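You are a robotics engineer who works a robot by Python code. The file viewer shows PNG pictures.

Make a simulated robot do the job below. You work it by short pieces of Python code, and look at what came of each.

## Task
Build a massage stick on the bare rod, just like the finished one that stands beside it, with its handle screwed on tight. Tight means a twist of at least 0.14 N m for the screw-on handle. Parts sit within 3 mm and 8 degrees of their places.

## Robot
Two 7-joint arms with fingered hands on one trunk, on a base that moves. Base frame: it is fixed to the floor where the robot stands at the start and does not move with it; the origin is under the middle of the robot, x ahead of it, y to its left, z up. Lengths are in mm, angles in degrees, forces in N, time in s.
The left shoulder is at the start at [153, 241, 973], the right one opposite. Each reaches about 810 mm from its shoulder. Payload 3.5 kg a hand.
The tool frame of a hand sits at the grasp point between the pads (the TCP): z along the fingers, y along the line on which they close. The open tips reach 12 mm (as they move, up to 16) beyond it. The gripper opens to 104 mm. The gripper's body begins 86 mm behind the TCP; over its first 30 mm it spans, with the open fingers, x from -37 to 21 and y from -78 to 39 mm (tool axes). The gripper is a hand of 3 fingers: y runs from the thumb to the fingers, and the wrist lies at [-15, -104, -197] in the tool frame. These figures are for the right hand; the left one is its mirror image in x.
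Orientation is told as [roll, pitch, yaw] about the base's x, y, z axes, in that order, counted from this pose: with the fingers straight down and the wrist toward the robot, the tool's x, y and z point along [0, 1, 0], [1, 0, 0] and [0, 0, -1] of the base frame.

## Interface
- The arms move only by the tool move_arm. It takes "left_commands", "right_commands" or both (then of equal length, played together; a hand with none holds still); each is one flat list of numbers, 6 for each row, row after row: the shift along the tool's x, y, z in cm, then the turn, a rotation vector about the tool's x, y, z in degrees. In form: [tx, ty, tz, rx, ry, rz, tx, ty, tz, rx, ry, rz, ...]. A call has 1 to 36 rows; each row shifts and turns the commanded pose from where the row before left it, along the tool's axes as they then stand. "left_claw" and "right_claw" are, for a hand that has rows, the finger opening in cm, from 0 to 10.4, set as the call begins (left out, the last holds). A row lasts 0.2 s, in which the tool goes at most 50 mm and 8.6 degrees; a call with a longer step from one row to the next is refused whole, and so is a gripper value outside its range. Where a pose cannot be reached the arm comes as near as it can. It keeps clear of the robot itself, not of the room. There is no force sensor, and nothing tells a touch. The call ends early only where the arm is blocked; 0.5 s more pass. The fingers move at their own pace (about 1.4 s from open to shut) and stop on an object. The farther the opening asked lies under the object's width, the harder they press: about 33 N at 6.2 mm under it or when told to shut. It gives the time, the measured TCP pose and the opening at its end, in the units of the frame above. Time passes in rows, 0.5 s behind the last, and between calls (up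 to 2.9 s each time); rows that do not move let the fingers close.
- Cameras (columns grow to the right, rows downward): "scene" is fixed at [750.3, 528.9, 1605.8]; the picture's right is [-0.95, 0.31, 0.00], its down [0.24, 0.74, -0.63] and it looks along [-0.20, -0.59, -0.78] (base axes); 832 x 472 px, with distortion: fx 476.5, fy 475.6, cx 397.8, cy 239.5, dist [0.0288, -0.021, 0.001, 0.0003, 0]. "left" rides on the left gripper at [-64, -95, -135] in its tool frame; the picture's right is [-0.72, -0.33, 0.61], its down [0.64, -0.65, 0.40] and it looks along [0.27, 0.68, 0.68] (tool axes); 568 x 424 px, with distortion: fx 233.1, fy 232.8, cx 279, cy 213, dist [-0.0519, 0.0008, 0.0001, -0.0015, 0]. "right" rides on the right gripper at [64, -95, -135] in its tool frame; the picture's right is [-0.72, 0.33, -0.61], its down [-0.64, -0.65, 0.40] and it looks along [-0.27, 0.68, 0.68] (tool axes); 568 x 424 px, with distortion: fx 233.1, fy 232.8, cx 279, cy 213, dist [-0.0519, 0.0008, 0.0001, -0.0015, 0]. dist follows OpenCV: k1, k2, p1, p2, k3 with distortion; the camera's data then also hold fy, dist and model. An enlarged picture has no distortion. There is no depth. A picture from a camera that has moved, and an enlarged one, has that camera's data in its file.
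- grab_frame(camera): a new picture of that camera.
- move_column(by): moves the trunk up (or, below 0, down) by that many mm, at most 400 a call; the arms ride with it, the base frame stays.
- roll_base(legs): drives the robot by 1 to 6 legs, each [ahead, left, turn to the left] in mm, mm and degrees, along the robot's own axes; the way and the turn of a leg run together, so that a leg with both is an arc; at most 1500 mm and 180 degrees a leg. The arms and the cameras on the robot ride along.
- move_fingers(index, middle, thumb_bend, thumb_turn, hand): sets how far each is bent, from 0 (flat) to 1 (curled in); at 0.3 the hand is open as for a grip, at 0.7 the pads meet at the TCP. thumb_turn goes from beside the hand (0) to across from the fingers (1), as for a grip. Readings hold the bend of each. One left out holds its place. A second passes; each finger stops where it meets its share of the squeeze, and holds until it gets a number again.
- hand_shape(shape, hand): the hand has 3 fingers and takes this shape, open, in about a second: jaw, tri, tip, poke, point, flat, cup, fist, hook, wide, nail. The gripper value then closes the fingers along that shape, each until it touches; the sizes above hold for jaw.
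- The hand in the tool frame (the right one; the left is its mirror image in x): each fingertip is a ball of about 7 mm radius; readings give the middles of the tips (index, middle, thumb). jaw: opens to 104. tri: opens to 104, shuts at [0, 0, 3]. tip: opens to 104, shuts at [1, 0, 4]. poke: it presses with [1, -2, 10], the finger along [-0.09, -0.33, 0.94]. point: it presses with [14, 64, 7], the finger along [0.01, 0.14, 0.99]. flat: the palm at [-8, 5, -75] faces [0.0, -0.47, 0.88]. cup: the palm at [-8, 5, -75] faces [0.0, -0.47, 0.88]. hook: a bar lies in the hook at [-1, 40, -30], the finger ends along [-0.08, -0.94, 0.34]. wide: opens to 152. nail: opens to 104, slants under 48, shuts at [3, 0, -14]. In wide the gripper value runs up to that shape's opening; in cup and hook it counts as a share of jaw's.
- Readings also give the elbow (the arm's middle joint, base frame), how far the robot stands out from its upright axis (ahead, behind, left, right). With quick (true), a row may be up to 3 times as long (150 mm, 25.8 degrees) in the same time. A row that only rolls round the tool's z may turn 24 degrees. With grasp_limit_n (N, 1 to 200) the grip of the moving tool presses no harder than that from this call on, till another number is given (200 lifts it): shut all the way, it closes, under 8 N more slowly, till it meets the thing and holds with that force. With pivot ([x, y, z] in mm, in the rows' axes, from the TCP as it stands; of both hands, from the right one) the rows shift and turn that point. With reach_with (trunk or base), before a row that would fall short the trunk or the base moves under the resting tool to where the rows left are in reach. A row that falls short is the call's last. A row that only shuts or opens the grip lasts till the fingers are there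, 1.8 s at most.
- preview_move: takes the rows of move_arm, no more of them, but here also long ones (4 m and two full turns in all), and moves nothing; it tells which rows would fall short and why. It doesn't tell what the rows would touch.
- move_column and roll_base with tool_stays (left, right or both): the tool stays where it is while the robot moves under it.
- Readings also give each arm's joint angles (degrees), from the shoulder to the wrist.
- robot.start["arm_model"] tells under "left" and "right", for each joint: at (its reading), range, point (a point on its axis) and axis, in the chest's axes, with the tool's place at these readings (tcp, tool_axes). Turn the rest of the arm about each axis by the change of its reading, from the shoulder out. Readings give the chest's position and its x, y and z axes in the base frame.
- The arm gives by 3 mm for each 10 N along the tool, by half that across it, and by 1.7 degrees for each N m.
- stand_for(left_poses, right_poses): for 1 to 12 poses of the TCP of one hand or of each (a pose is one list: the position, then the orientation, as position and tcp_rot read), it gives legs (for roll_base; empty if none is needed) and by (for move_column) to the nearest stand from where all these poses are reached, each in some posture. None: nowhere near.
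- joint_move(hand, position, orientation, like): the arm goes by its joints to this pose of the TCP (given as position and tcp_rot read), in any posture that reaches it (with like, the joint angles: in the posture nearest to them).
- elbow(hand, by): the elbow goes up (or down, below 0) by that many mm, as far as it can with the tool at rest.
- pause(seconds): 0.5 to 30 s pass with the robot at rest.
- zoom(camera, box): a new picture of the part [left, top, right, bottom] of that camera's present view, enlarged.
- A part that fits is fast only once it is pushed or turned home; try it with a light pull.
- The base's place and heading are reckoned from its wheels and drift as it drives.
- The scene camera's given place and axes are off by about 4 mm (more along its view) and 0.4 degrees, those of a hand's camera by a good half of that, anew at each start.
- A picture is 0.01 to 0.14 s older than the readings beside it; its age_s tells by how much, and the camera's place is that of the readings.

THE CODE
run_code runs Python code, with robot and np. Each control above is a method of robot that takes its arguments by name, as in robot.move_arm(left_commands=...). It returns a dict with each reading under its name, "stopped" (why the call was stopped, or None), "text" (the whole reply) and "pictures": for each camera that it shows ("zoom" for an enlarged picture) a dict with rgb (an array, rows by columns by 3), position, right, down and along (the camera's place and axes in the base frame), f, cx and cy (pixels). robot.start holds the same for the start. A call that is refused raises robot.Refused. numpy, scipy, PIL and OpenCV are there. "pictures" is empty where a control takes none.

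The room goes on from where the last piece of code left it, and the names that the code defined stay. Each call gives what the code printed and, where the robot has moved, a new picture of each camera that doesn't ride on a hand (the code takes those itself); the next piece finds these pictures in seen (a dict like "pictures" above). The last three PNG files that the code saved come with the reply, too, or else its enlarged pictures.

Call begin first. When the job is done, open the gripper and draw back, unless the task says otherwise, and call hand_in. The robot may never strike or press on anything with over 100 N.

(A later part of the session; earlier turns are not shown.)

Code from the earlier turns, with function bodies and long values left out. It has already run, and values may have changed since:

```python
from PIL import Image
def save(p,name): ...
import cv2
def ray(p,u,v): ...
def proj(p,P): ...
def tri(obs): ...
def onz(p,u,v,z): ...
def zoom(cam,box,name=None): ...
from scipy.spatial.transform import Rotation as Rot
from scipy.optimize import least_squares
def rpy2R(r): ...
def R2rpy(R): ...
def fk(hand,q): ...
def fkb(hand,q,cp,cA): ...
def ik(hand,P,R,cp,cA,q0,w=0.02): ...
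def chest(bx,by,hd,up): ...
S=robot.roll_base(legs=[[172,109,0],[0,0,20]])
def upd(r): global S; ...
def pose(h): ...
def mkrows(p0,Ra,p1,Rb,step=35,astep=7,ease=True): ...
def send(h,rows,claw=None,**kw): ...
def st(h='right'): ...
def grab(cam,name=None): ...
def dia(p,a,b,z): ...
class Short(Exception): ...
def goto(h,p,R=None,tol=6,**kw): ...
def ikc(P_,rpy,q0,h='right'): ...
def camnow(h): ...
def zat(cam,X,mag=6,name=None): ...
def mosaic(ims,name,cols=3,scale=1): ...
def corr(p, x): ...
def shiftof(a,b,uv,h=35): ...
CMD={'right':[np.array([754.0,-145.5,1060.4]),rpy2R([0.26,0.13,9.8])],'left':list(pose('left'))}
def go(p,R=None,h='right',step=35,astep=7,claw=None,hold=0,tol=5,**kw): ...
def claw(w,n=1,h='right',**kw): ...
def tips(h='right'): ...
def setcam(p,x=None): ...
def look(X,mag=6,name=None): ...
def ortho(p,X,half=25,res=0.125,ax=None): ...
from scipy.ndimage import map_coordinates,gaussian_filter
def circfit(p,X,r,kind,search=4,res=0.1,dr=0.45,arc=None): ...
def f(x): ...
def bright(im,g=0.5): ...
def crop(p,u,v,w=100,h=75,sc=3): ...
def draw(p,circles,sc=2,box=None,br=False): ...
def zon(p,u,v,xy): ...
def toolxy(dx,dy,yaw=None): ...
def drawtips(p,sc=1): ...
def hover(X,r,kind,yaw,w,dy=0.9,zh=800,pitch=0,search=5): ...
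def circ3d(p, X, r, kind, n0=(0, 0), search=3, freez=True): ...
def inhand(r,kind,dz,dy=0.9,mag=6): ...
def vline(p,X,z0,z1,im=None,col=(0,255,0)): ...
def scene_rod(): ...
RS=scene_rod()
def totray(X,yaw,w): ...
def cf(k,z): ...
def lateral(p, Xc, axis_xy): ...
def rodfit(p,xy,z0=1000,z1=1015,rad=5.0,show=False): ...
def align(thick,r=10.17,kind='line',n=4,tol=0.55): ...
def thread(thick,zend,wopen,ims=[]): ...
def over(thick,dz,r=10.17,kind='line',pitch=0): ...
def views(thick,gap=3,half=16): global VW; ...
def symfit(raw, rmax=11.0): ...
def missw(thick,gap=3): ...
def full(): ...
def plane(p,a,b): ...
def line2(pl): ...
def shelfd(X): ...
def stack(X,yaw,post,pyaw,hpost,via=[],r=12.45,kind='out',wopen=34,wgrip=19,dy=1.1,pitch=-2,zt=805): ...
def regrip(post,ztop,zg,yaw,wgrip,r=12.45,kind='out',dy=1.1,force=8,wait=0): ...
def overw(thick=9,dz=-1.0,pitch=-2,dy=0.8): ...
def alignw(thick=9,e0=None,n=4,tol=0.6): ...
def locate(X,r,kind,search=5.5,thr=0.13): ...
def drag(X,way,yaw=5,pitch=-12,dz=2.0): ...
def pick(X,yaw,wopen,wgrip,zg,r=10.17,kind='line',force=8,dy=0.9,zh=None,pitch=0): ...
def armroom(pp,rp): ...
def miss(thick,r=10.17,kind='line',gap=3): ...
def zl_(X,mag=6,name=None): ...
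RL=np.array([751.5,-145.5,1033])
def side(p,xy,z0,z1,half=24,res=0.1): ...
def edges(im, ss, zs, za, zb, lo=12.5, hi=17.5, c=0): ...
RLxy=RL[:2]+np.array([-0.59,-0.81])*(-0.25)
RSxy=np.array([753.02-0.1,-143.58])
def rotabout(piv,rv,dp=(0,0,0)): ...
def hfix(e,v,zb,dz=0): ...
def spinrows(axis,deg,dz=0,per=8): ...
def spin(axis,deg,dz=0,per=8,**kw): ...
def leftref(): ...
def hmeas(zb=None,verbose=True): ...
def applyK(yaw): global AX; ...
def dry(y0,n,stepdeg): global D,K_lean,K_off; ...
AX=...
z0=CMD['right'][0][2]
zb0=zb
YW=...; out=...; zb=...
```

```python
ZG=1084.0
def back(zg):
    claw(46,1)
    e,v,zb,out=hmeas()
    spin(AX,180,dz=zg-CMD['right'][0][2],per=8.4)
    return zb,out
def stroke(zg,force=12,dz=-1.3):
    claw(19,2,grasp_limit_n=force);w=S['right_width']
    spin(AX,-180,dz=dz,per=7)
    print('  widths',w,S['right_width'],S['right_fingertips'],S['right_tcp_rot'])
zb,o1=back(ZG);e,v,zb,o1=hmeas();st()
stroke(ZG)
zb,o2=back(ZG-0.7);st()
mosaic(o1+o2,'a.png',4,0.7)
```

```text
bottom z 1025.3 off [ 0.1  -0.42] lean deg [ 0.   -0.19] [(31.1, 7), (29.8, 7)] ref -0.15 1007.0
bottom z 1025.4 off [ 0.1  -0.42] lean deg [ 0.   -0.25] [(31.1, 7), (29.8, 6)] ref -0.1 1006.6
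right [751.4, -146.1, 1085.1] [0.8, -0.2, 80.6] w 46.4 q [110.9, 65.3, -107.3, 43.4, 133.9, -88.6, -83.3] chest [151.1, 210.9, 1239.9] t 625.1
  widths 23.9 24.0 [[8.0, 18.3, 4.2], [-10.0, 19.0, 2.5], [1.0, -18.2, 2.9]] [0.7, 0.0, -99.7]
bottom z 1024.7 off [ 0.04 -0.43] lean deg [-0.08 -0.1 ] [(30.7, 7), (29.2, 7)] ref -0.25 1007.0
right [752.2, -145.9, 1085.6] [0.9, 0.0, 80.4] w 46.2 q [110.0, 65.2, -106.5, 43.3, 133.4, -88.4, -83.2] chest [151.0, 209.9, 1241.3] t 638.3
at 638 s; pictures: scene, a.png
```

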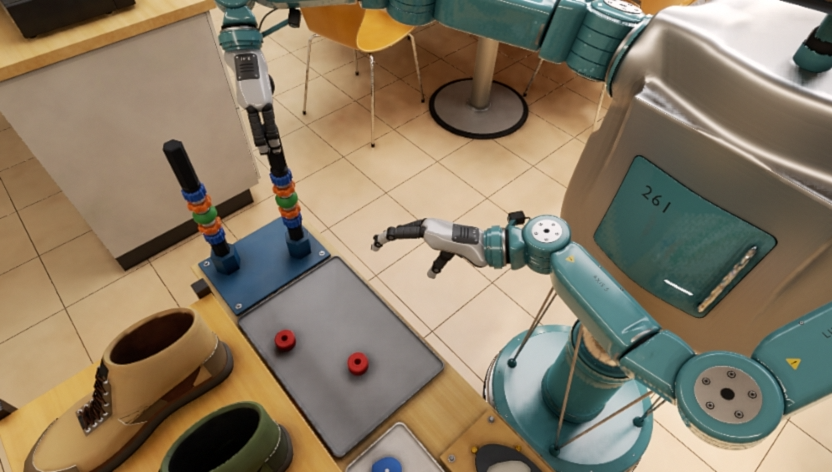

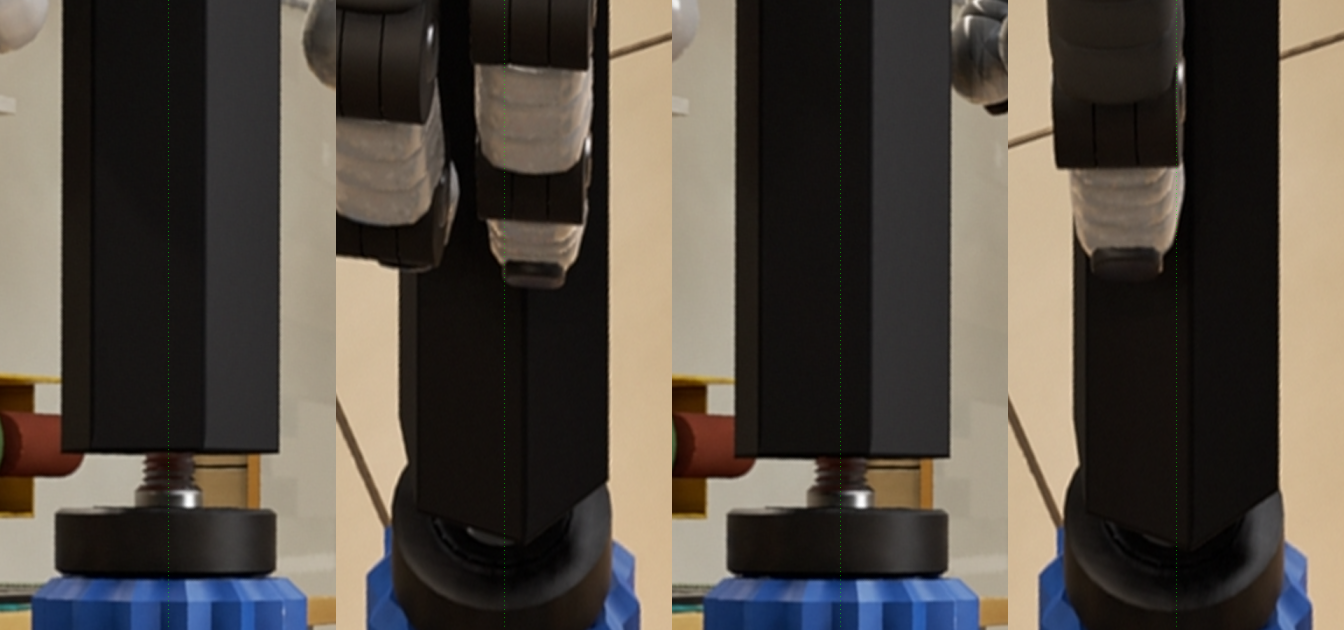

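```python
def hexang(zb,prior=None):
    pl,c,zr=leftref();psn=zat('scene',RS+[0,0,12],7);prof=[]
    for p_,xy in ((pl,RLxy),(psn,RSxy)):
        im,ss,zs,n=side(p_,xy,1000,1090);m=(zs>zb+4)&(zs<zb+22)
        c0,w=edges(im,ss,zs,zb+6,zb+20)
        g=np.log(im[m].astype(float).mean(2)+12);g=np.median(g,0);gr=np.abs(gaussian_filter(g,1.5,order=1))
        d=np.array([-n[1],n[0]]);prof.append((ss-c0,gr,n,d,w))
    best=[]
    for a in np.arange(0,60,.2):
        sc=0
        for s_,gr,n,d,w in prof:
            U=np.c_[np.cos(np.radians(a+30+60*np.arange(6))),np.sin(np.radians(a+30+60*np.arange(6)))]*15.75
            sk=U@n;dk=U@d;inner=(dk<0)&(np.abs(sk)<np.abs(sk).max()-1.2)
            v=np.interp(sk[inner],s_,gr);sc+=(v/(v+0.01)).sum()-0.5*(2*np.abs(sk).max()-w)**2
        best.append(sc)
    return round(float(np.arange(0,60,.2)[np.argmax(best)]),1)
def cyaw(): return R2rpy(CMD['right'][1])[2]
def wrap60(a): return (a+30)%60-30
def toflats(zb,near=75):
    a=hexang(zb);tgt=near+wrap60(a-near);d=tgt-cyaw();print('  flats',a,'hand',round(cyaw(),1),'->',round(tgt,1))
    if abs(d)>0.8: spin(AX,d)
    return a
zb=1024.7;zg=ZG-0.7
for i in range(4):
    toflats(zb);stroke(zg);zg-=0.72
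    zb,o2=back(zg)
print(hexang(zb));st()
mosaic(o2,'a.png',2,0.7)
```

```text
flats 8.8 hand 80.0 -> 68.8
  widths 23.6 24.7 [[7.7, 16.9, 3.7], [-7.9, 19.4, 2.6], [0.3, -18.7, 1.9]] [0.6, -0.1, -110.7]
bottom z 1024.1 off [-0.03 -0.35] lean deg [ 0.02 -0.21] [(29.9, 7), (28.2, 6)] ref -0.15 1006.9
  flats 4.6 hand 68.8 -> 64.6
  widths 25.4 26.3 [[9.6, 19.2, 3.2], [-9.0, 20.8, 2.5], [0.8, -17.1, 2.2]] [0.7, 0.0, -115.0]
bottom z 1023.5 off [-0.26 -0.14] lean deg [-0.08 -0.04] [(30.0, 7), (28.4, 6)] ref -3.1 1007.7
  flats 4.6 hand 64.6 -> 64.6
  widths 27.2 24.2 [[8.5, 20.3, 4.2], [-9.1, 17.3, 3.4], [0.6, -17.5, 2.5]] [0.5, -0.3, -115.0]
bottom z 1022.9 off [-0.3   0.13] lean deg [ 0.  -0.1] [(31.4, 7), (30.4, 6)] ref -3.1 1007.7
  flats 15.8 hand 64.6 -> 75.8
  widths 24.9 21.0 [[9.4, 18.7, 3.6], [-8.4, 17.1, 3.3], [0.8, -19.1, 3.4]] [0.5, -0.4, -103.9]
bottom z 1022.3 off [-0.37  0.49] lean deg [-0.1  -0.21] [(31.8, 7), (31.4, 6)] ref 0.35 1007.1
25.0
right [756.4, -146.4, 1086.2] [0.7, -0.4, 76.3] w 46.8 q [95.6, 66.5, -82.2, 44.9, 120.9, -88.5, -77.1] chest [148.0, 210.4, 1253.6] t 696.1
at 696 s; pictures: scene, a.png
```

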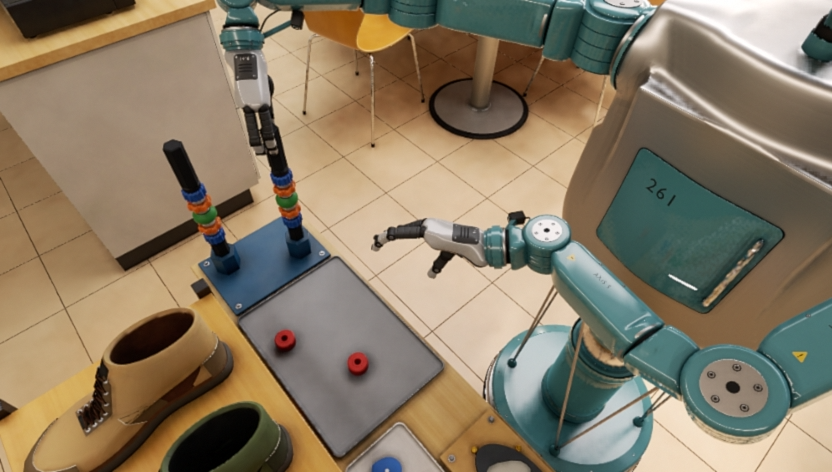

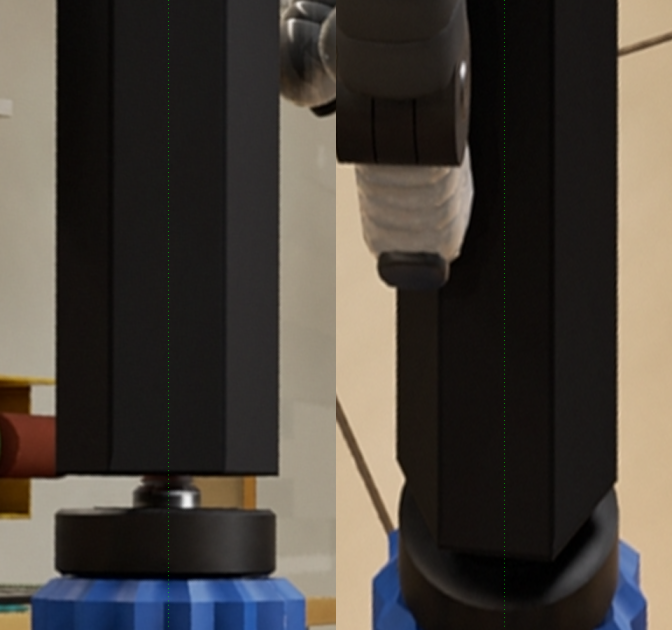

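```python
print(CMD['right'][0],R2rpy(CMD['right'][1]),AX)
CMD['right']=list(pose('right'))
AX=np.array([753.7,-145.3])
go(np.r_[AX,1084],[0,0,25],step=10,astep=7,hold=1);st()
# average readings by tiny out-and-back moves
E=[]
for i in range(4):
    send('right',[np.array([0,0,-.3,0,0,0]),np.array([0,0,.3,0,0,0]),np.zeros(6)]);E.append(np.r_[S['right_position'],S['right_tcp_rot']])
print(np.array(E))
pt=look(np.r_[AX,1085],3)
def hexdraw(p,xy,zb,a,L=85.5,sc=2):
    im=cv2.resize(bright(p,0.7),None,fx=sc,fy=sc,interpolation=cv2.INTER_CUBIC)
    U=np.c_[np.cos(np.radians(a+30+60*np.arange(7))),np.sin(np.radians(a+30+60*np.arange(7))),np.zeros(7)]*15.7
    for z_ in (zb,zb+L-1.5):
        uv=(proj(p,np.r_[xy,z_]+U)+.5)*sc-.5;cv2.polylines(im,[np.int32(uv*16)],False,(255,0,0),1,cv2.LINE_AA,4)
    return im
pm=zl_([900,-151,1020],6);pl=zl_(RL+[0,0,-10])
i1=side(pm,[900,-151],990,1045)[0];i2=side(pl,RLxy,990,1045)[0]
mosaic([i1,i2],'b.png',2)
Image.fromarray(hexdraw(pt,AX,1021,25)).save('a.png')
```

```text
[ 754.37 -147.66 1080.42] [ 0.74  0.   75.8 ] [ 755.59 -148.9 ]
right [754.7, -145.5, 1082.7] [0.0, 0.6, 25.1] w 46.8 q [94.1, 84.8, -83.2, 86.1, 92.6, -59.3, -5.1] chest [148.8, 209.1, 1253.5] t 698.2
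[[ 753.1 -145.6 1084.4    0.     0.6   25.4]
 [ 753.4 -145.9 1084.5    0.     0.6   25.4]
 [ 753.3 -146.  1084.9    0.     0.6   25.4]
 [ 753.9 -146.  1082.9    0.     0.6   25.4]]
at 701 s; pictures: scene, b.png, a.png
```

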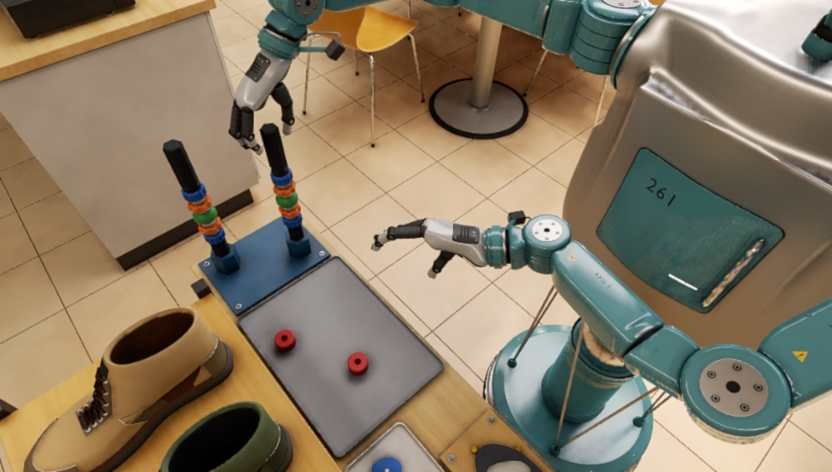

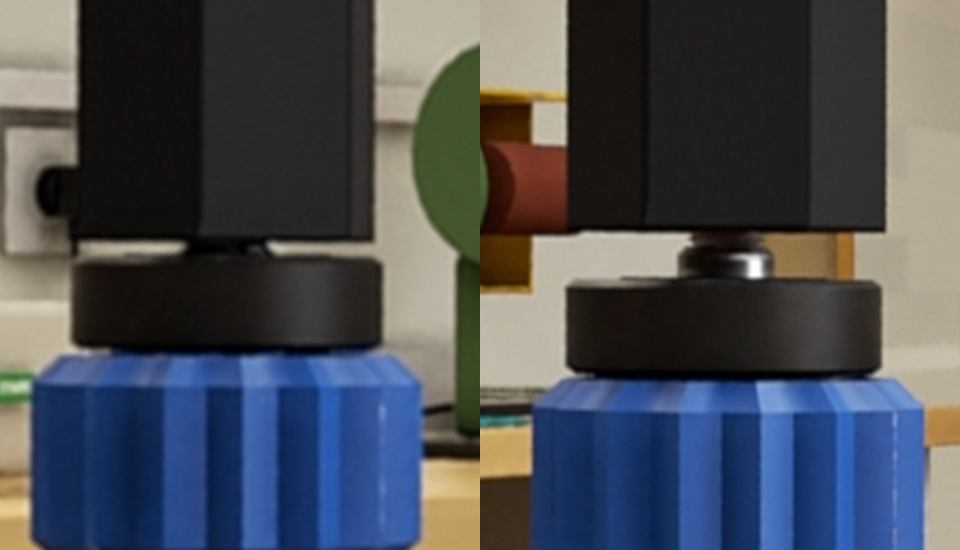

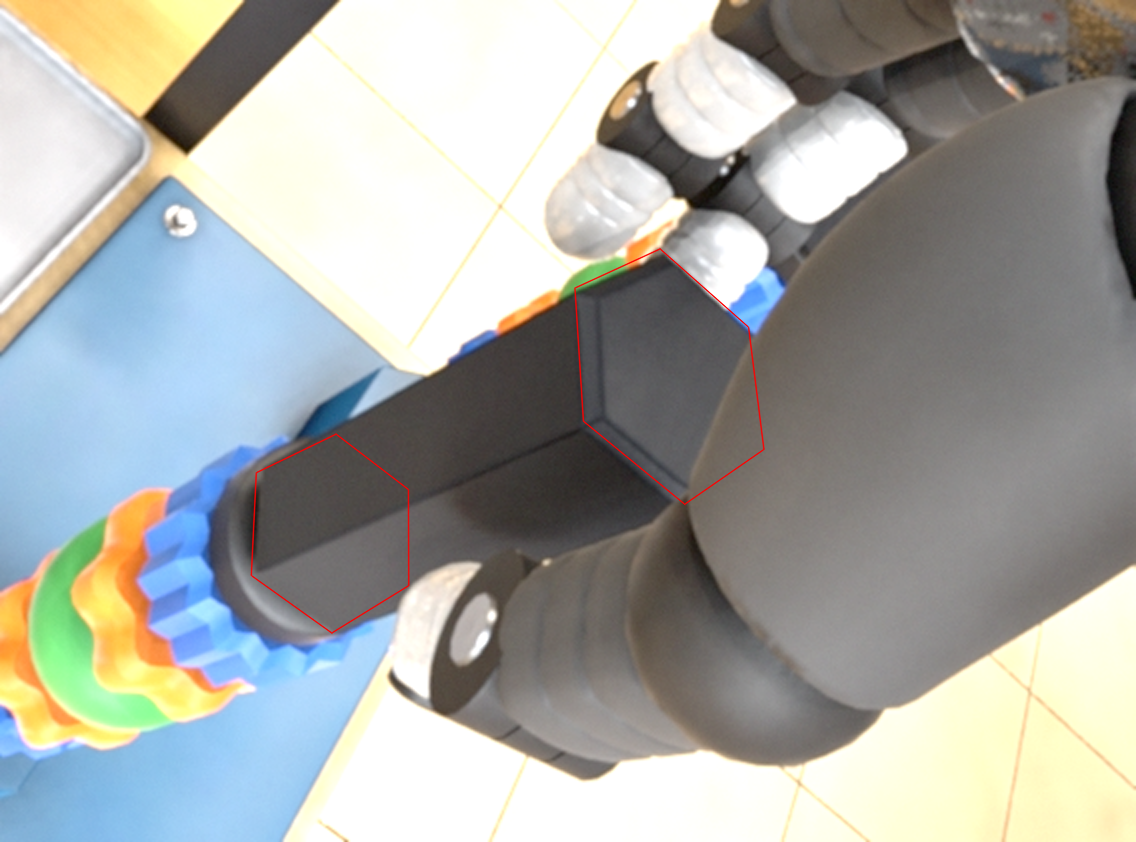

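```python
def resync(n=3):
    E=[]
    for i in range(n):
        send('right',[np.array([0,0,-.3,0,0,0]),np.array([0,0,.3,0,0,0]),np.zeros(6)]);E.append(S['right_position'])
    d=np.mean(E,0)-CMD['right'][0];print('  drift',d)
    if np.linalg.norm(d)>1.5:
        tgt=CMD['right'][0].copy();CMD['right'][0]=tgt+d;go(tgt,step=3,hold=1)
def stroke2(deg,seg,force=12):
    global zb
    claw(19,2,grasp_limit_n=force);a0=hexang(zb);y0=cyaw();print('  grip w',S['right_width'],'flats',a0,'hand',round(y0,1))
    for i in range(int(deg/seg)):
        spin(AX,-seg,dz=-1.25*seg/360,per=6);a=hexang(zb)
        lag=wrap60(a-a0-(cyaw()-y0));print('   hand',round(cyaw(),1),'read',S['right_tcp_rot'][2],'flats',a,'lag',round(lag,1),'w',S['right_width'],S['right_position'])
        if lag>9: return True
    return False
def reopen():
    global zb
    claw(46,1);e,v,zb,out=hmeas();a=hexang(zb)
    tgt=35+wrap60(a-35);spin(AX,tgt-cyaw(),dz=1084-CMD['right'][0][2]);resync(2);print('  flats',a,'hand',round(cyaw(),1));return out
zb=1022.3
for k in range(3):
    tight=stroke2(120,40)
    if tight: break
    out=reopen()
mosaic(out,'a.png',2,0.7)
```

```text
grip w 24.0 flats 24.8 hand 25.0
   hand -15.0 read -15.1 flats 46.0 lag 1.2 w 24.2 [754.1, -146.2, 1082.9]
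   hand -55.0 read -54.9 flats 4.6 lag -0.2 w 24.2 [754.6, -143.9, 1082.4]
   hand -95.0 read -94.9 flats 24.0 lag -0.8 w 23.7 [754.4, -143.9, 1082.5]
bottom z 1021.8 off [ 0.15 -0.01] lean deg [ 0.  -0.1] [(31.7, 7), (31.3, 7)] ref 0.1 1007.1
  drift [-0.5   0.4  -1.85]
  flats 24.0 hand 24.0
  grip w 26.2 flats 23.0 hand 24.0
   hand -16.0 read -15.9 flats 41.2 lag -1.8 w 25.4 [754.3, -146.3, 1084.4]
   hand -56.0 read -56.0 flats 4.6 lag 1.6 w 24.3 [754.6, -146.4, 1084.8]
   hand -96.0 read -96.1 flats 20.2 lag -2.8 w 24.2 [754.5, -146.0, 1084.6]
bottom z 1021.5 off [ 0.22 -0.32] lean deg [-0.1  -0.12] [(31.6, 7), (31.0, 7)] ref -0.05 1007.1
  drift [-0.2  -1.05  0.55]
  flats 21.4 hand 21.4
  grip w 23.4 flats 21.0 hand 21.4
   hand -18.6 read -18.6 flats 41.4 lag 0.4 w 22.4 [753.2, -146.1, 1084.8]
   hand -58.6 read -58.3 flats 59.0 lag -2.0 w 22.4 [753.6, -146.7, 1084.9]
   hand -98.6 read -98.3 flats 28.2 lag 7.2 w 22.3 [754.2, -144.9, 1085.4]
bottom z 1021.1 off [ 0.25 -0.18] lean deg [ 0. -0.] [(31.8, 7), (31.5, 7)] ref -0.35 1006.3
  drift [-0.1  -0.15  0.5 ]
  flats 27.8 hand 27.8
at 743 s; pictures: scene, a.png
```

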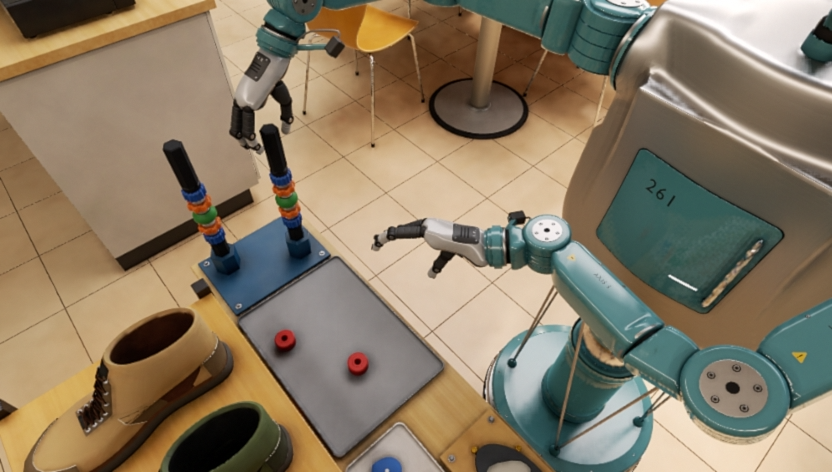

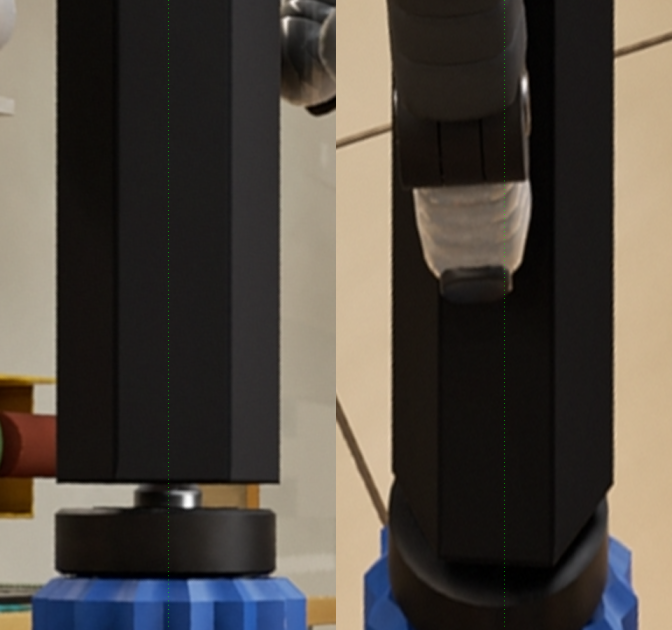

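```python
def lowview(): return zat('scene',[753,-143.6,845],10)
def fine(n,stepdeg,force,w=17):
    claw(w,2,grasp_limit_n=force);a0=hexang(zb);y0=cyaw();print('  grip w',S['right_width'],'flats',a0,'hand',round(y0,1))
    ims=[look(np.r_[AX,1090],4)];lows=[lowview()];lag=0;ap=a0
    for i in range(n):
        spin(AX,-stepdeg,per=3);upd(robot.pause(seconds=0.5));a=hexang(zb)
        lag+=wrap60(a-ap+stepdeg);ap=a
        print('   hand',round(cyaw(),1),'read',S['right_tcp_rot'],'flats',a,'lag',round(lag,1),'w',S['right_width'],S['right_fingertips'])
        ims.append(look(np.r_[AX,1090],4));lows.append(lowview())
        if lag>14: break
    return ims,lows
ims,lows=fine(6,8,14)
mosaic([bright(ims[0],.7),bright(ims[-1],.7),bright(lows[0]['rgb'][26:447,132:700],.7),bright(lows[-1]['rgb'][26:447,132:700],.7)],'a.png',2)
```

```text
grip w 25.8 flats 26.6 hand 27.8
   hand 19.8 read [-0.1, 0.4, 20.1] flats 25.2 lag 6.6 w 24.8 [[9.3, 17.8, 3.2], [-9.5, 19.7, 4.0], [-2.3, -19.1, 1.4]]
   hand 11.8 read [-0.3, 0.4, 12.3] flats 17.6 lag 7.0 w 23.8 [[9.2, 18.0, 3.8], [-8.7, 18.6, 4.0], [-1.4, -19.4, 1.8]]
   hand 3.8 read [-0.2, 0.4, 4.7] flats 11.8 lag 9.2 w 24.3 [[9.2, 18.0, 3.8], [-8.1, 20.1, 3.1], [-0.9, -18.9, 2.5]]
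   hand -4.2 read [-0.7, 0.6, -3.9] flats 8.8 lag 14.2 w 24.3 [[9.2, 18.0, 3.8], [-8.9, 17.2, 1.4], [2.2, -19.6, 3.1]]
at 750 s; pictures: scene, a.png
```

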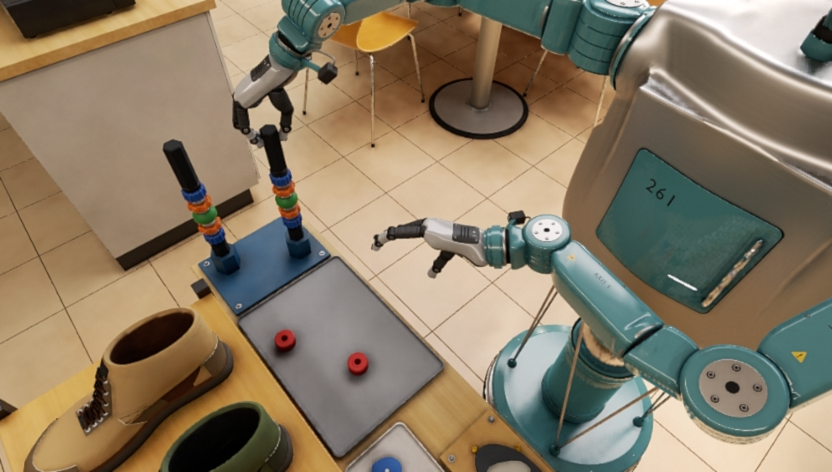

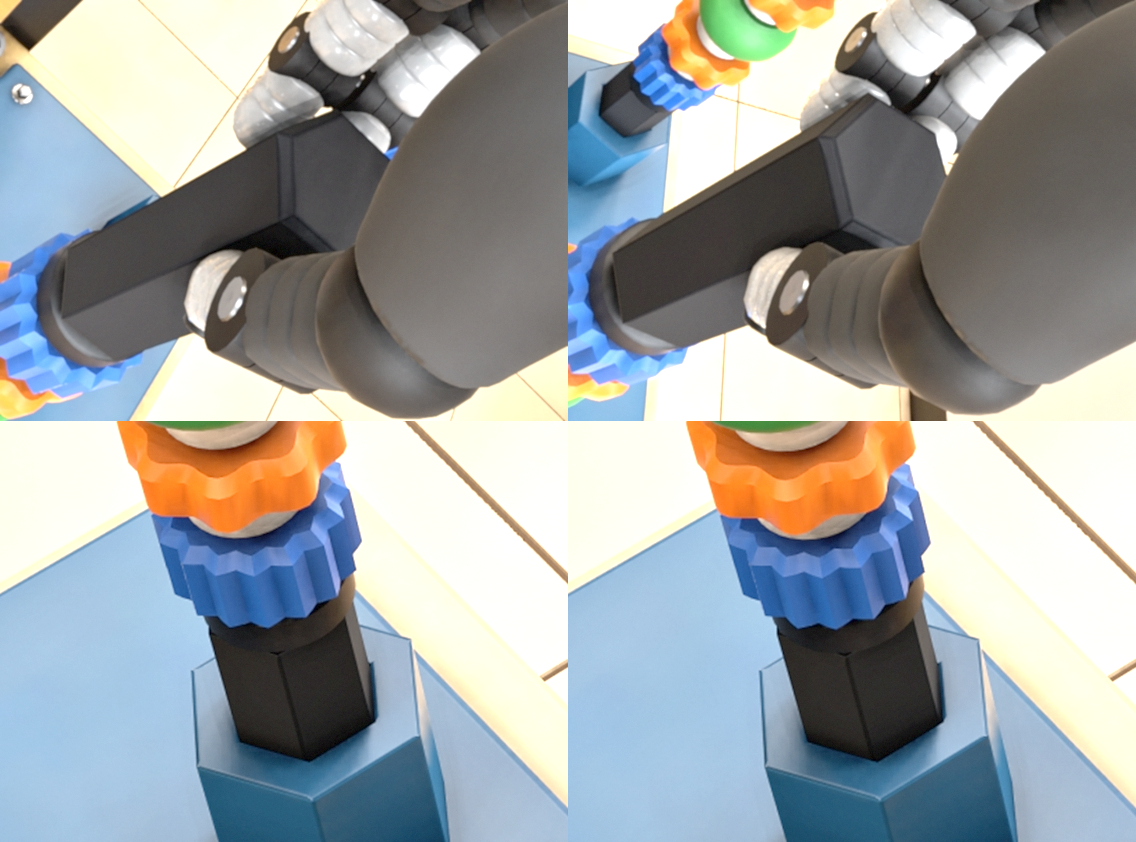

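```python
sift=cv2.SIFT_create(4000,contrastThreshold=0.01)
def bgview(): return zoom('right',[0,0,284,212])
def camrot(a,b):
    # rotation (deg, base axes) of the camera from picture a to b, from far features
    ga,gb=[cv2.cvtColor(x['rgb'],cv2.COLOR_RGB2GRAY) for x in (a,b)]
    p=cv2.goodFeaturesToTrack(ga,300,0.01,8);q,stt,_=cv2.calcOpticalFlowPyrLK(ga,gb,p,None,winSize=(21,21),maxLevel=2)
    p=p[stt[:,0]==1,0];q=q[stt[:,0]==1,0]
    Da=np.array([ray(a,*u)[1] for u in p]);Db=np.array([ray(a,*u)[1] for u in q])
    s=least_squares(lambda x:(Rot.from_rotvec(np.radians(x)).apply(Db)-Da).ravel()*a['f'],np.zeros(3),loss='cauchy',f_scale=.3)
    return s.x,len(p),np.median(np.abs(s.fun))
def topview(): return zoom('right',[284,0,568,150])
A1=bgview();B1=topview();y1=S['right_tcp_rot'];f1_=hexang(zb)
claw(46,2)
A2=bgview();B2=topview();print(y1,S['right_tcp_rot'],f1_,hexang(zb))
print(camrot(A1,A2),camrot(B1,B2))
e,v,zb,out=hmeas()
mosaic([A1,B1],'a.png',2)
```

```text
[-0.7, 0.6, -3.9] [-0.6, 0.6, -3.8] 8.8 9.8
(array([0.25, 0.03, 0.16]), 200, np.float64(0.25561444757612745)) (array([0.11, 0.04, 0.06]), 300, np.float64(0.04714395297040128))
bottom z 1021.0 off [-0.07  0.06] lean deg [-0.08 -0.1 ] [(30.7, 7), (29.4, 7)] ref -0.1 1006.4
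at 752 s; pictures: scene, a.png
```

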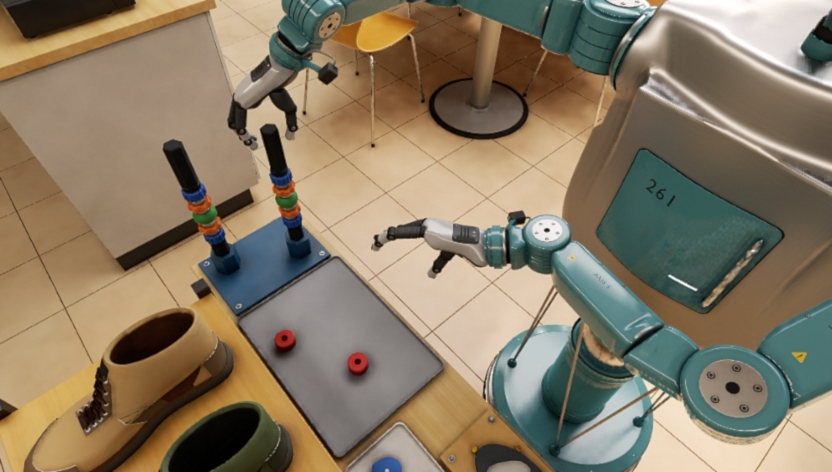

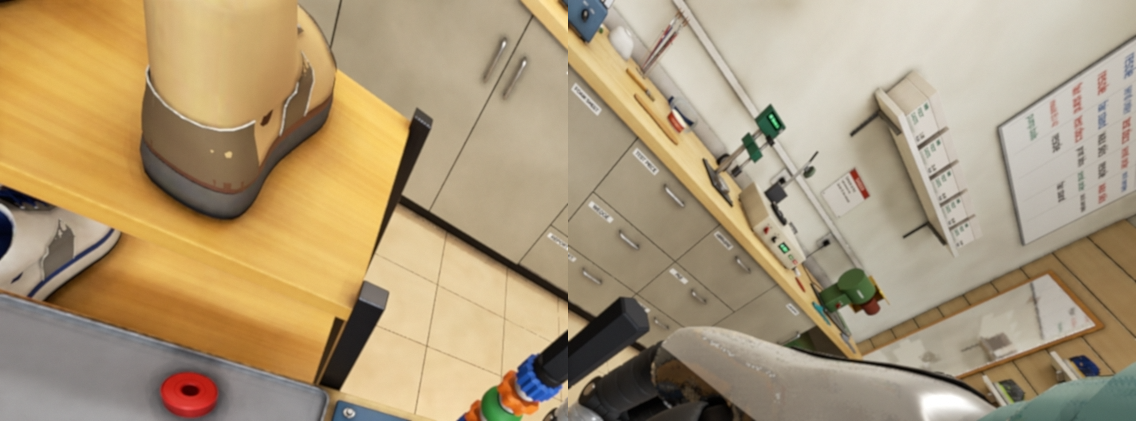

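```python
spin(AX,9.8+3-cyaw());resync(2)
ims,lows=fine(8,6,24,w=12)
mosaic([bright(ims[0],.7),bright(ims[-1],.7),bright(lows[0]['rgb'][26:447,132:700],.7),bright(lows[-1]['rgb'][26:447,132:700],.7)],'a.png',2)
```

```text
drift [ 0.55 -0.75 -0.6 ]
  grip w 19.5 flats 8.8 hand 12.8
   hand 6.8 read [-0.2, 0.4, 7.5] flats 9.0 lag 6.2 w 19.2 [[8.9, 14.0, 3.6], [-9.6, 17.9, 3.4], [-1.8, -19.3, 1.7]]
   hand 0.8 read [-0.6, 0.4, 1.8] flats 8.8 lag 12.0 w 18.6 [[9.0, 13.4, 2.4], [-7.8, 19.0, 3.6], [-4.4, -18.3, 1.9]]
   hand -5.2 read [-0.4, 0.1, -3.5] flats 8.4 lag 17.6 w 18.8 [[8.7, 11.9, 3.0], [-10.1, 19.0, 4.6], [-2.7, -19.1, 1.0]]
at 760 s; pictures: scene, a.png
```

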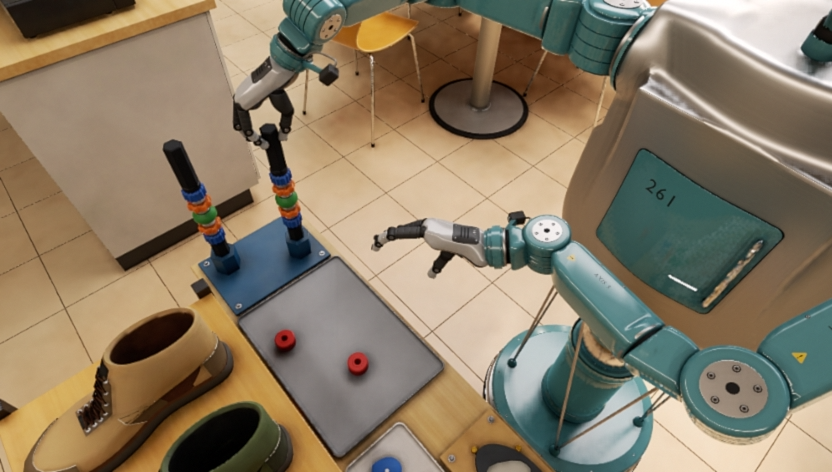

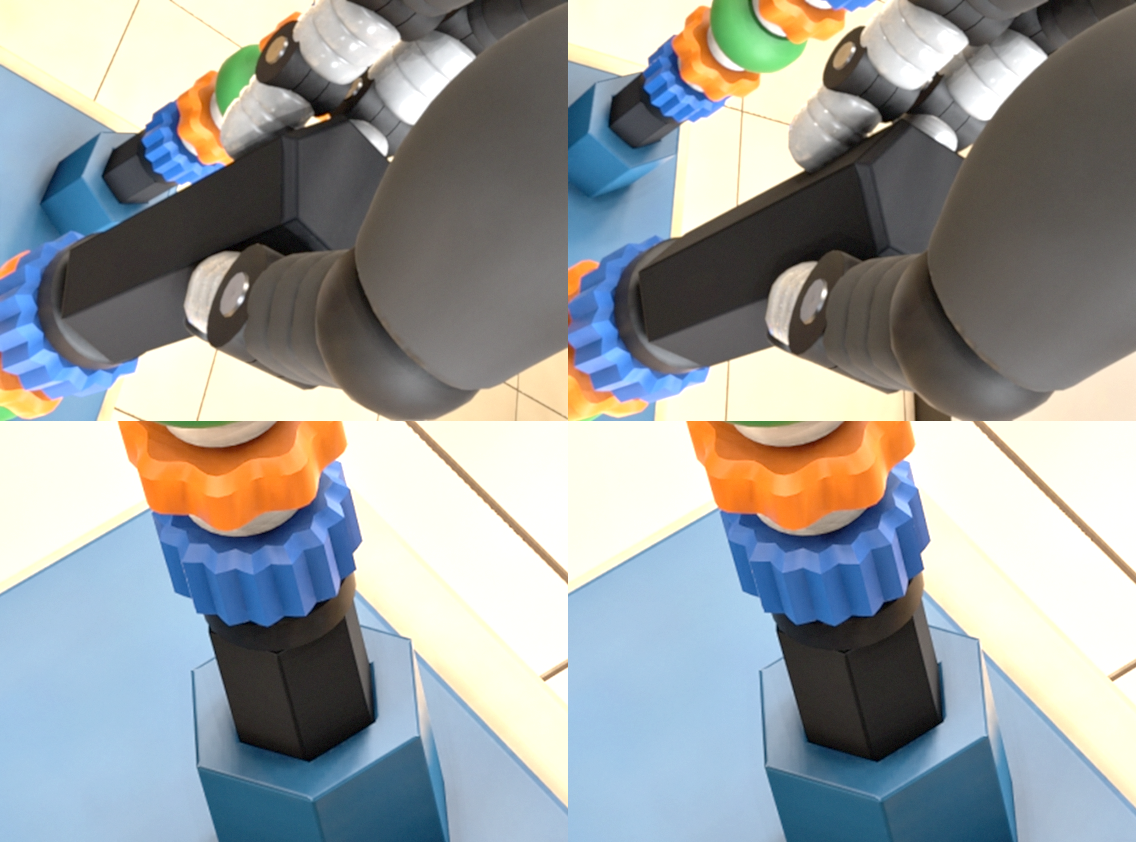

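```python
claw(56,2)
e,v,zb,out=hmeas();FL=hexang(zb);print(FL)
go(np.r_[AX,1150],[0,0,0],step=15);go([660,-200,1170],[0,0,10]);st()
def sideR(psi):
    a=np.array([np.cos(np.radians(psi)),np.sin(np.radians(psi)),0]);x=np.array([0,0,1.]);return np.c_[x,np.cross(a,x),a]
def sideP(psi,back=0,z=1080): return np.r_[AX,z]-sideR(psi)[:,2]*(3.5+back)
psi0=FL+30+2
p0,Ra=CMD['right'];w1=sideP(psi0,90,1150);w2=sideP(psi0,70);w3=sideP(psi0)
rows=mkrows(p0,Ra,w1,sideR(psi0));n1=len(rows)
rows+=mkrows(w1,sideR(psi0),w2,sideR(psi0))+mkrows(w2,sideR(psi0),w3,sideR(psi0))+mkrows(w3,sideR(psi0),sideP(psi0-45),sideR(psi0-45))
print(n1,len(rows),robot.preview_move(right_commands=[float(x) for x in np.ravel(rows)])['text'])
q=S['right_joint angles']
for f_ in np.linspace(0,1,6):
    q,e=ikc(p0+(w1-p0)*f_,Ra@Rot.from_rotvec(Rot.from_matrix(Ra.T@sideR(psi0)).as_rotvec()*f_).as_matrix(),q);print(q.round(),round(e,1))
for pp,ps_ in ((w2,psi0),(w3,psi0),(sideP(psi0-45),psi0-45)):
    q,e=ikc(pp,sideR(ps_),q);print(q.round(),round(e,1),fkb('right',q,np.array(S['chest position']),S['chest axes'])[2][3].round())
```

```text
bottom z 1021.1 off [ 0.03 -0.17] lean deg [-0.13 -0.  ] [(30.7, 7), (29.4, 7)] ref -0.45 1006.4
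9.6
right [661.3, -199.5, 1172.1] [-0.4, 0.3, 10.3] w 55.3 q [106.8, 100.1, -72.4, 103.4, 86.6, -82.0, 11.7] chest [152.8, 210.6, 1236.3] t 764.2
15 27 every row is in reach
right fingertips at the last pose, as now bent (base frame): [[753.0, -180.0, 1090.0], [753.0, -180.0, 1072.0], [756.0, -108.0, 1079.0]]
[107. 101. -73. 104.  87. -81.  12.] 0.0
[110. 109. -80. 105.  94. -66.  20.] 0.0
[114. 117. -89. 107.  99. -51.  28.] 0.0
[118. 124. -99. 110. 102. -34.  38.] 0.0
[ 119.  128. -108.  115.   97.  -15.   54.] 0.0
[ 106.  125. -114.  119.  121.   16.   47.] 0.0
[ 113.  119. -133.  112.  106.   26.   57.] 0.0 [ 233. -307. 1178.]
[ 114.  103. -138.  110.  123.   37.   49.] 0.0 [ 311. -304. 1199.]
[ 53.  75. -77. 117. 162. 104.  20.] 0.1 [ 423. -250. 1168.]
at 764 s; pictures: scene, 1100_zoom.png, 1101_zoom.png, 1102_zoom.png
```

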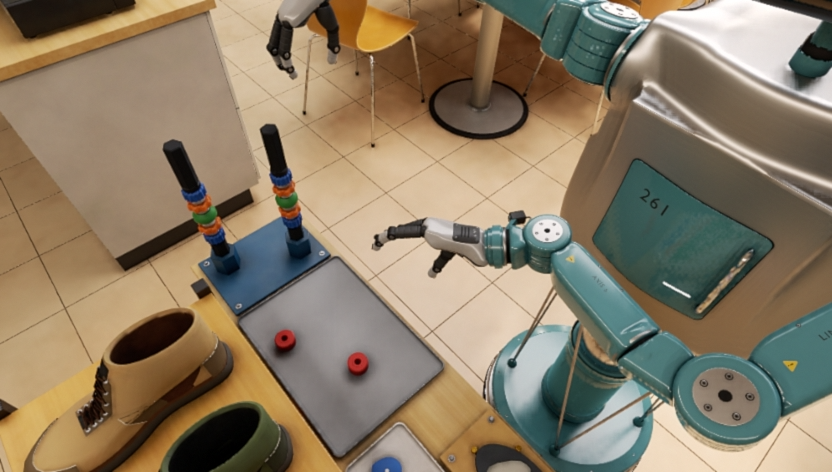

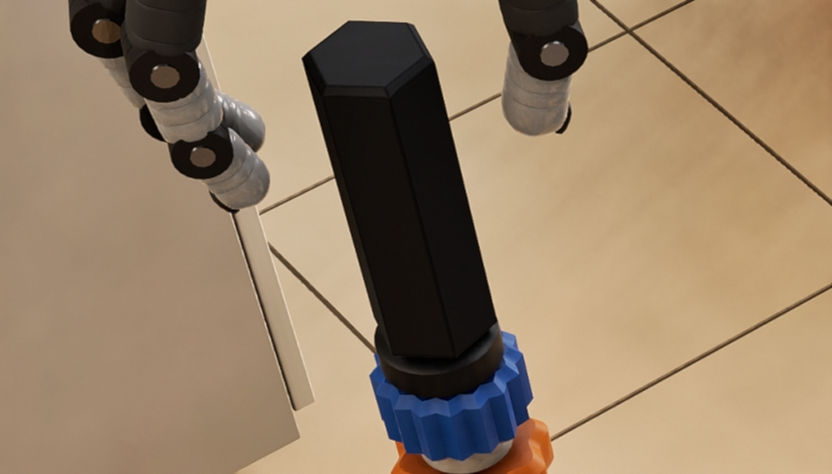

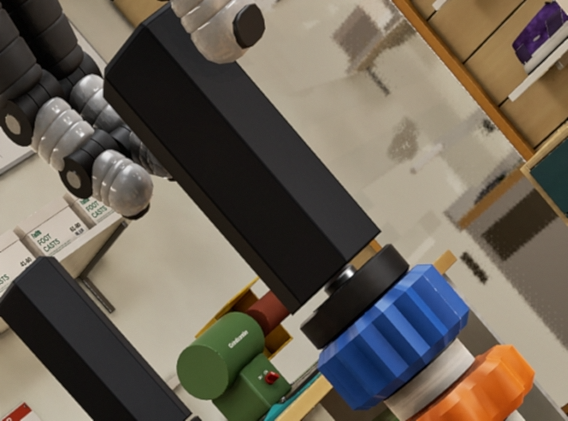

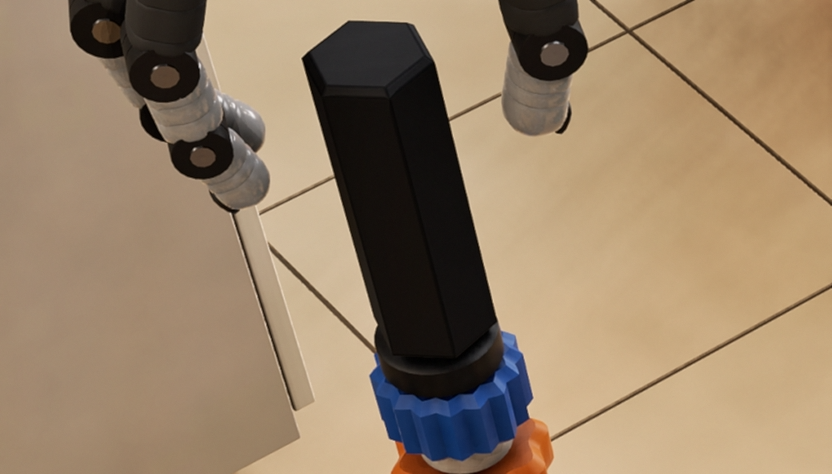

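```python
go(w1,sideR(psi0),step=25,astep=5,claw=5.6,hold=1);st()
go(w2,step=15,hold=1);st()
go(sideP(psi0,35),step=10,hold=1);resync(3);st()
pt=look(np.r_[AX,1090],3);ps=zat('scene',[753,-144,1080],5)
Image.fromarray(hexdraw(pt,AX,1020,FL)).save('a.png');save(ps,'b.png')
```

```text
right [685.9, -206.5, 1152.2] [89.5, -0.1, -48.3] w 55.3 q [141.2, 138.1, -121.8, 119.1, 59.1, -16.8, 92.8] chest [153.8, 211.0, 1231.5] t 768.7
right [699.4, -193.9, 1080.5] [89.5, -0.1, -48.2] w 55.3 q [145.9, 140.1, -135.2, 112.6, 54.6, -7.3, 89.0] chest [153.7, 211.0, 1231.5] t 770.2
  drift [0.76 0.06 0.47]
right [725.6, -171.3, 1080.7] [89.4, -0.1, -48.2] w 55.3 q [156.2, 141.2, -140.9, 111.2, 44.3, -12.4, 93.9] chest [153.3, 211.3, 1236.9] t 773.6
at 774 s; pictures: scene, a.png, b.png
```

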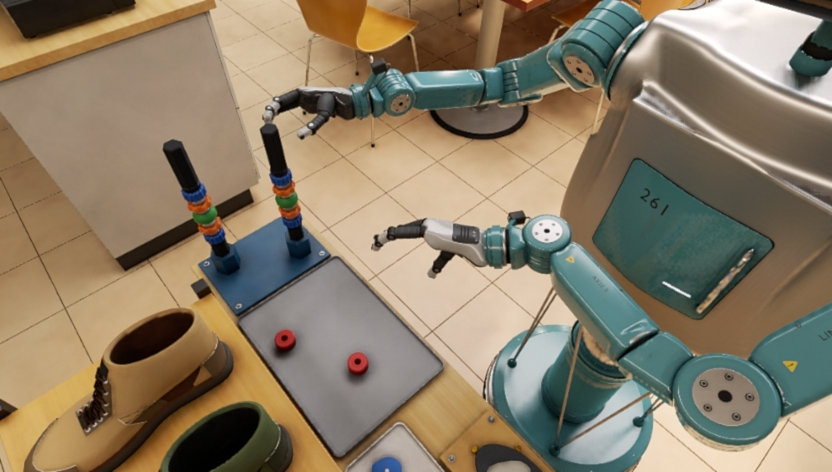

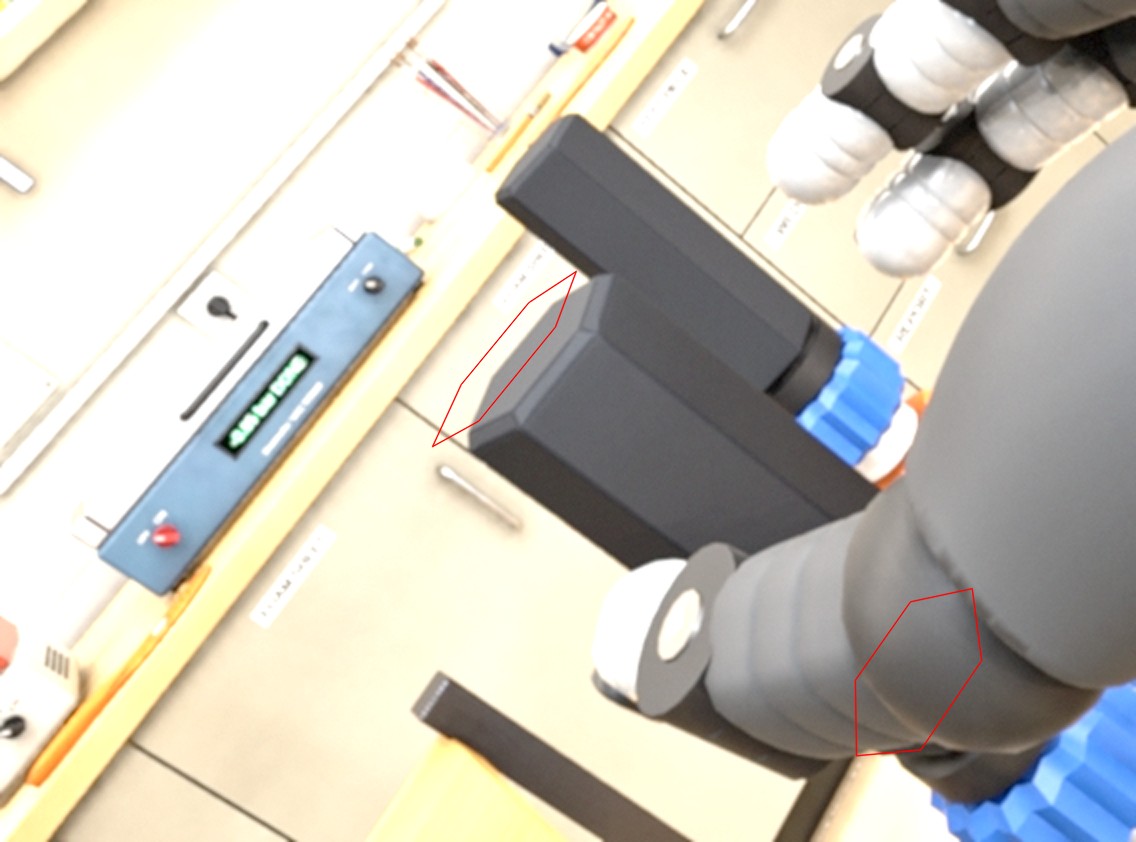

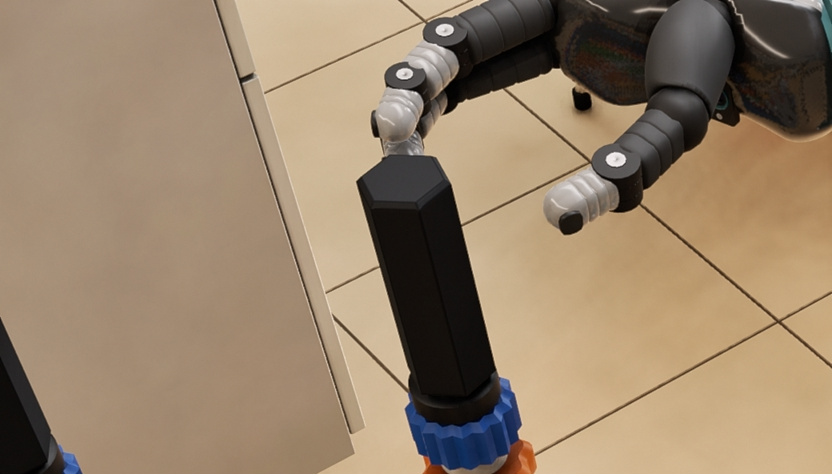

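```python
go(sideP(psi0,60),step=10,hold=1);print(S['right_elbow'])
upd(robot.elbow(hand='right',by=-130));st();print(S['right_elbow'])
```

```text
[209.8, -248.2, 1050.4]
right [708.2, -187.3, 1082.7] [89.4, -0.1, -48.2] w 55.3 q [154.7, 144.8, -135.8, 111.9, 64.4, -14.6, 73.1] chest [152.3, 210.8, 1235.9] t 775.7
[215.3, -223.6, 1024.6]
at 776 s; pictures: scene
```

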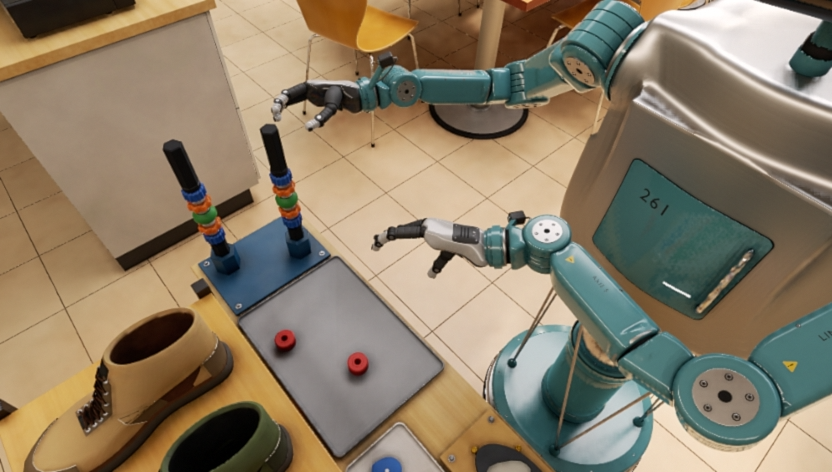

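```python
upd(robot.elbow(hand='right',by=170));st();print(S['right_elbow'])
resync(3)
go(sideP(psi0,0,1076),step=8,hold=1);st()
p_a=look(np.r_[AX,1085],3);s_a=zat('scene',[753,-144,1080],7)
rows,_=spinrows(AX,-36,per=3);print(robot.preview_move(right_commands=[float(x) for x in np.ravel(rows)])['text'])
spin(AX,-30,per=3);st()
p_b=look(np.r_[AX,1085],3);s_b=zat('scene',[753,-144,1080],7)
spin(AX,30,per=3);st()
mosaic([hexdraw(p_a,AX,1018,FL,sc=1),hexdraw(p_b,AX,1018,FL,sc=1),s_a['rgb'][26:447,132:700],s_b['rgb'][26:447,132:700]],'a.png',2)
```

```text
right [708.2, -187.2, 1082.9] [89.4, 0.0, -48.3] w 55.3 q [141.6, 134.1, -138.3, 111.9, -15.9, -5.5, 163.6] chest [152.3, 210.9, 1235.7] t 777.6
[213.2, -268.2, 1078.4]
  drift [ 1.22 -0.47  1.33]
right [752.1, -146.9, 1076.2] [89.7, 0.0, -48.3] w 55.3 q [165.1, 142.7, -146.6, 109.5, 36.2, -15.6, 97.3] chest [152.2, 210.9, 1235.9] t 782.2
every row is in reach
right fingertips at the last pose, as now bent (base frame): [[758.0, -179.0, 1085.0], [757.0, -179.0, 1067.0], [749.0, -108.0, 1074.0]]
clock: 784.6
left_position: [590.0, 90.7, 974.3]
left_tcp_rot: [0.2, -39.9, -25.1]
left_width: 103.6
left_shape: jaw
left_bend: [0.3, 0.3, 0.3, 0.97]
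left_fingertips: [[-6.3, 58.0, 3.6], [11.3, 58.6, 4.3], [0.1, -59.0, 1.7]]
left_joint angles: [67.1, -7.9, -99.5, 92.5, -15.6, -59.5, 85.9]
left_elbow: [354.9, 464.1, 1089.2]
right_position: [747.0, -153.4, 1080.1]
right_tcp_rot: [88.6, 0.0, -56.1]
right_width: 55.3
right_shape: tri
right_bend: [0.48, 0.48, 0.5, 1.0]
right_fingertips: [[9.3, 35.0, 4.1], [-8.8, 35.2, 4.1], [-1.6, -37.7, 2.6]]
right_joint angles: [167.1, 147.2, -146.6, 114.9, 12.9, -23.8, 114.7]
right_elbow: [254.7, -195.4, 996.3]
right joints allow a turn about the tool's z of: [130.0, 0.0]
trunk travel left (down, up): [-330.0, 424.0]
robot x, y, heading: [116.2, 194.9, 19.5]
stands out: [501.0, 240.0, 300.0, 616.0]
chest position: [152.3, 211.0, 1236.1]
chest axes: [[0.938, 0.3305, -0.1044], [-0.3323, 0.9432, -0.0001], [0.0984, 0.0348, 0.9945]]
Traceback (most recent call last):
  File "code101", line 6, in <module>
    spin(AX,-30,per=3);st()
    ~~~~^^^^^^^^^^^^^^
  File "code84", line 33, in spin
    if r.get('stopped') or np.linalg.norm(pm-end[0])>9 or np.linalg.norm(er)>4: print(r['text']);raise Short('spin')
                                                                                                 ^^^^^^^^^^^^^^^^^^^
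Short: spin
at 785 s; pictures: scene, 1125_zoom.png, 1126_zoom.png
```

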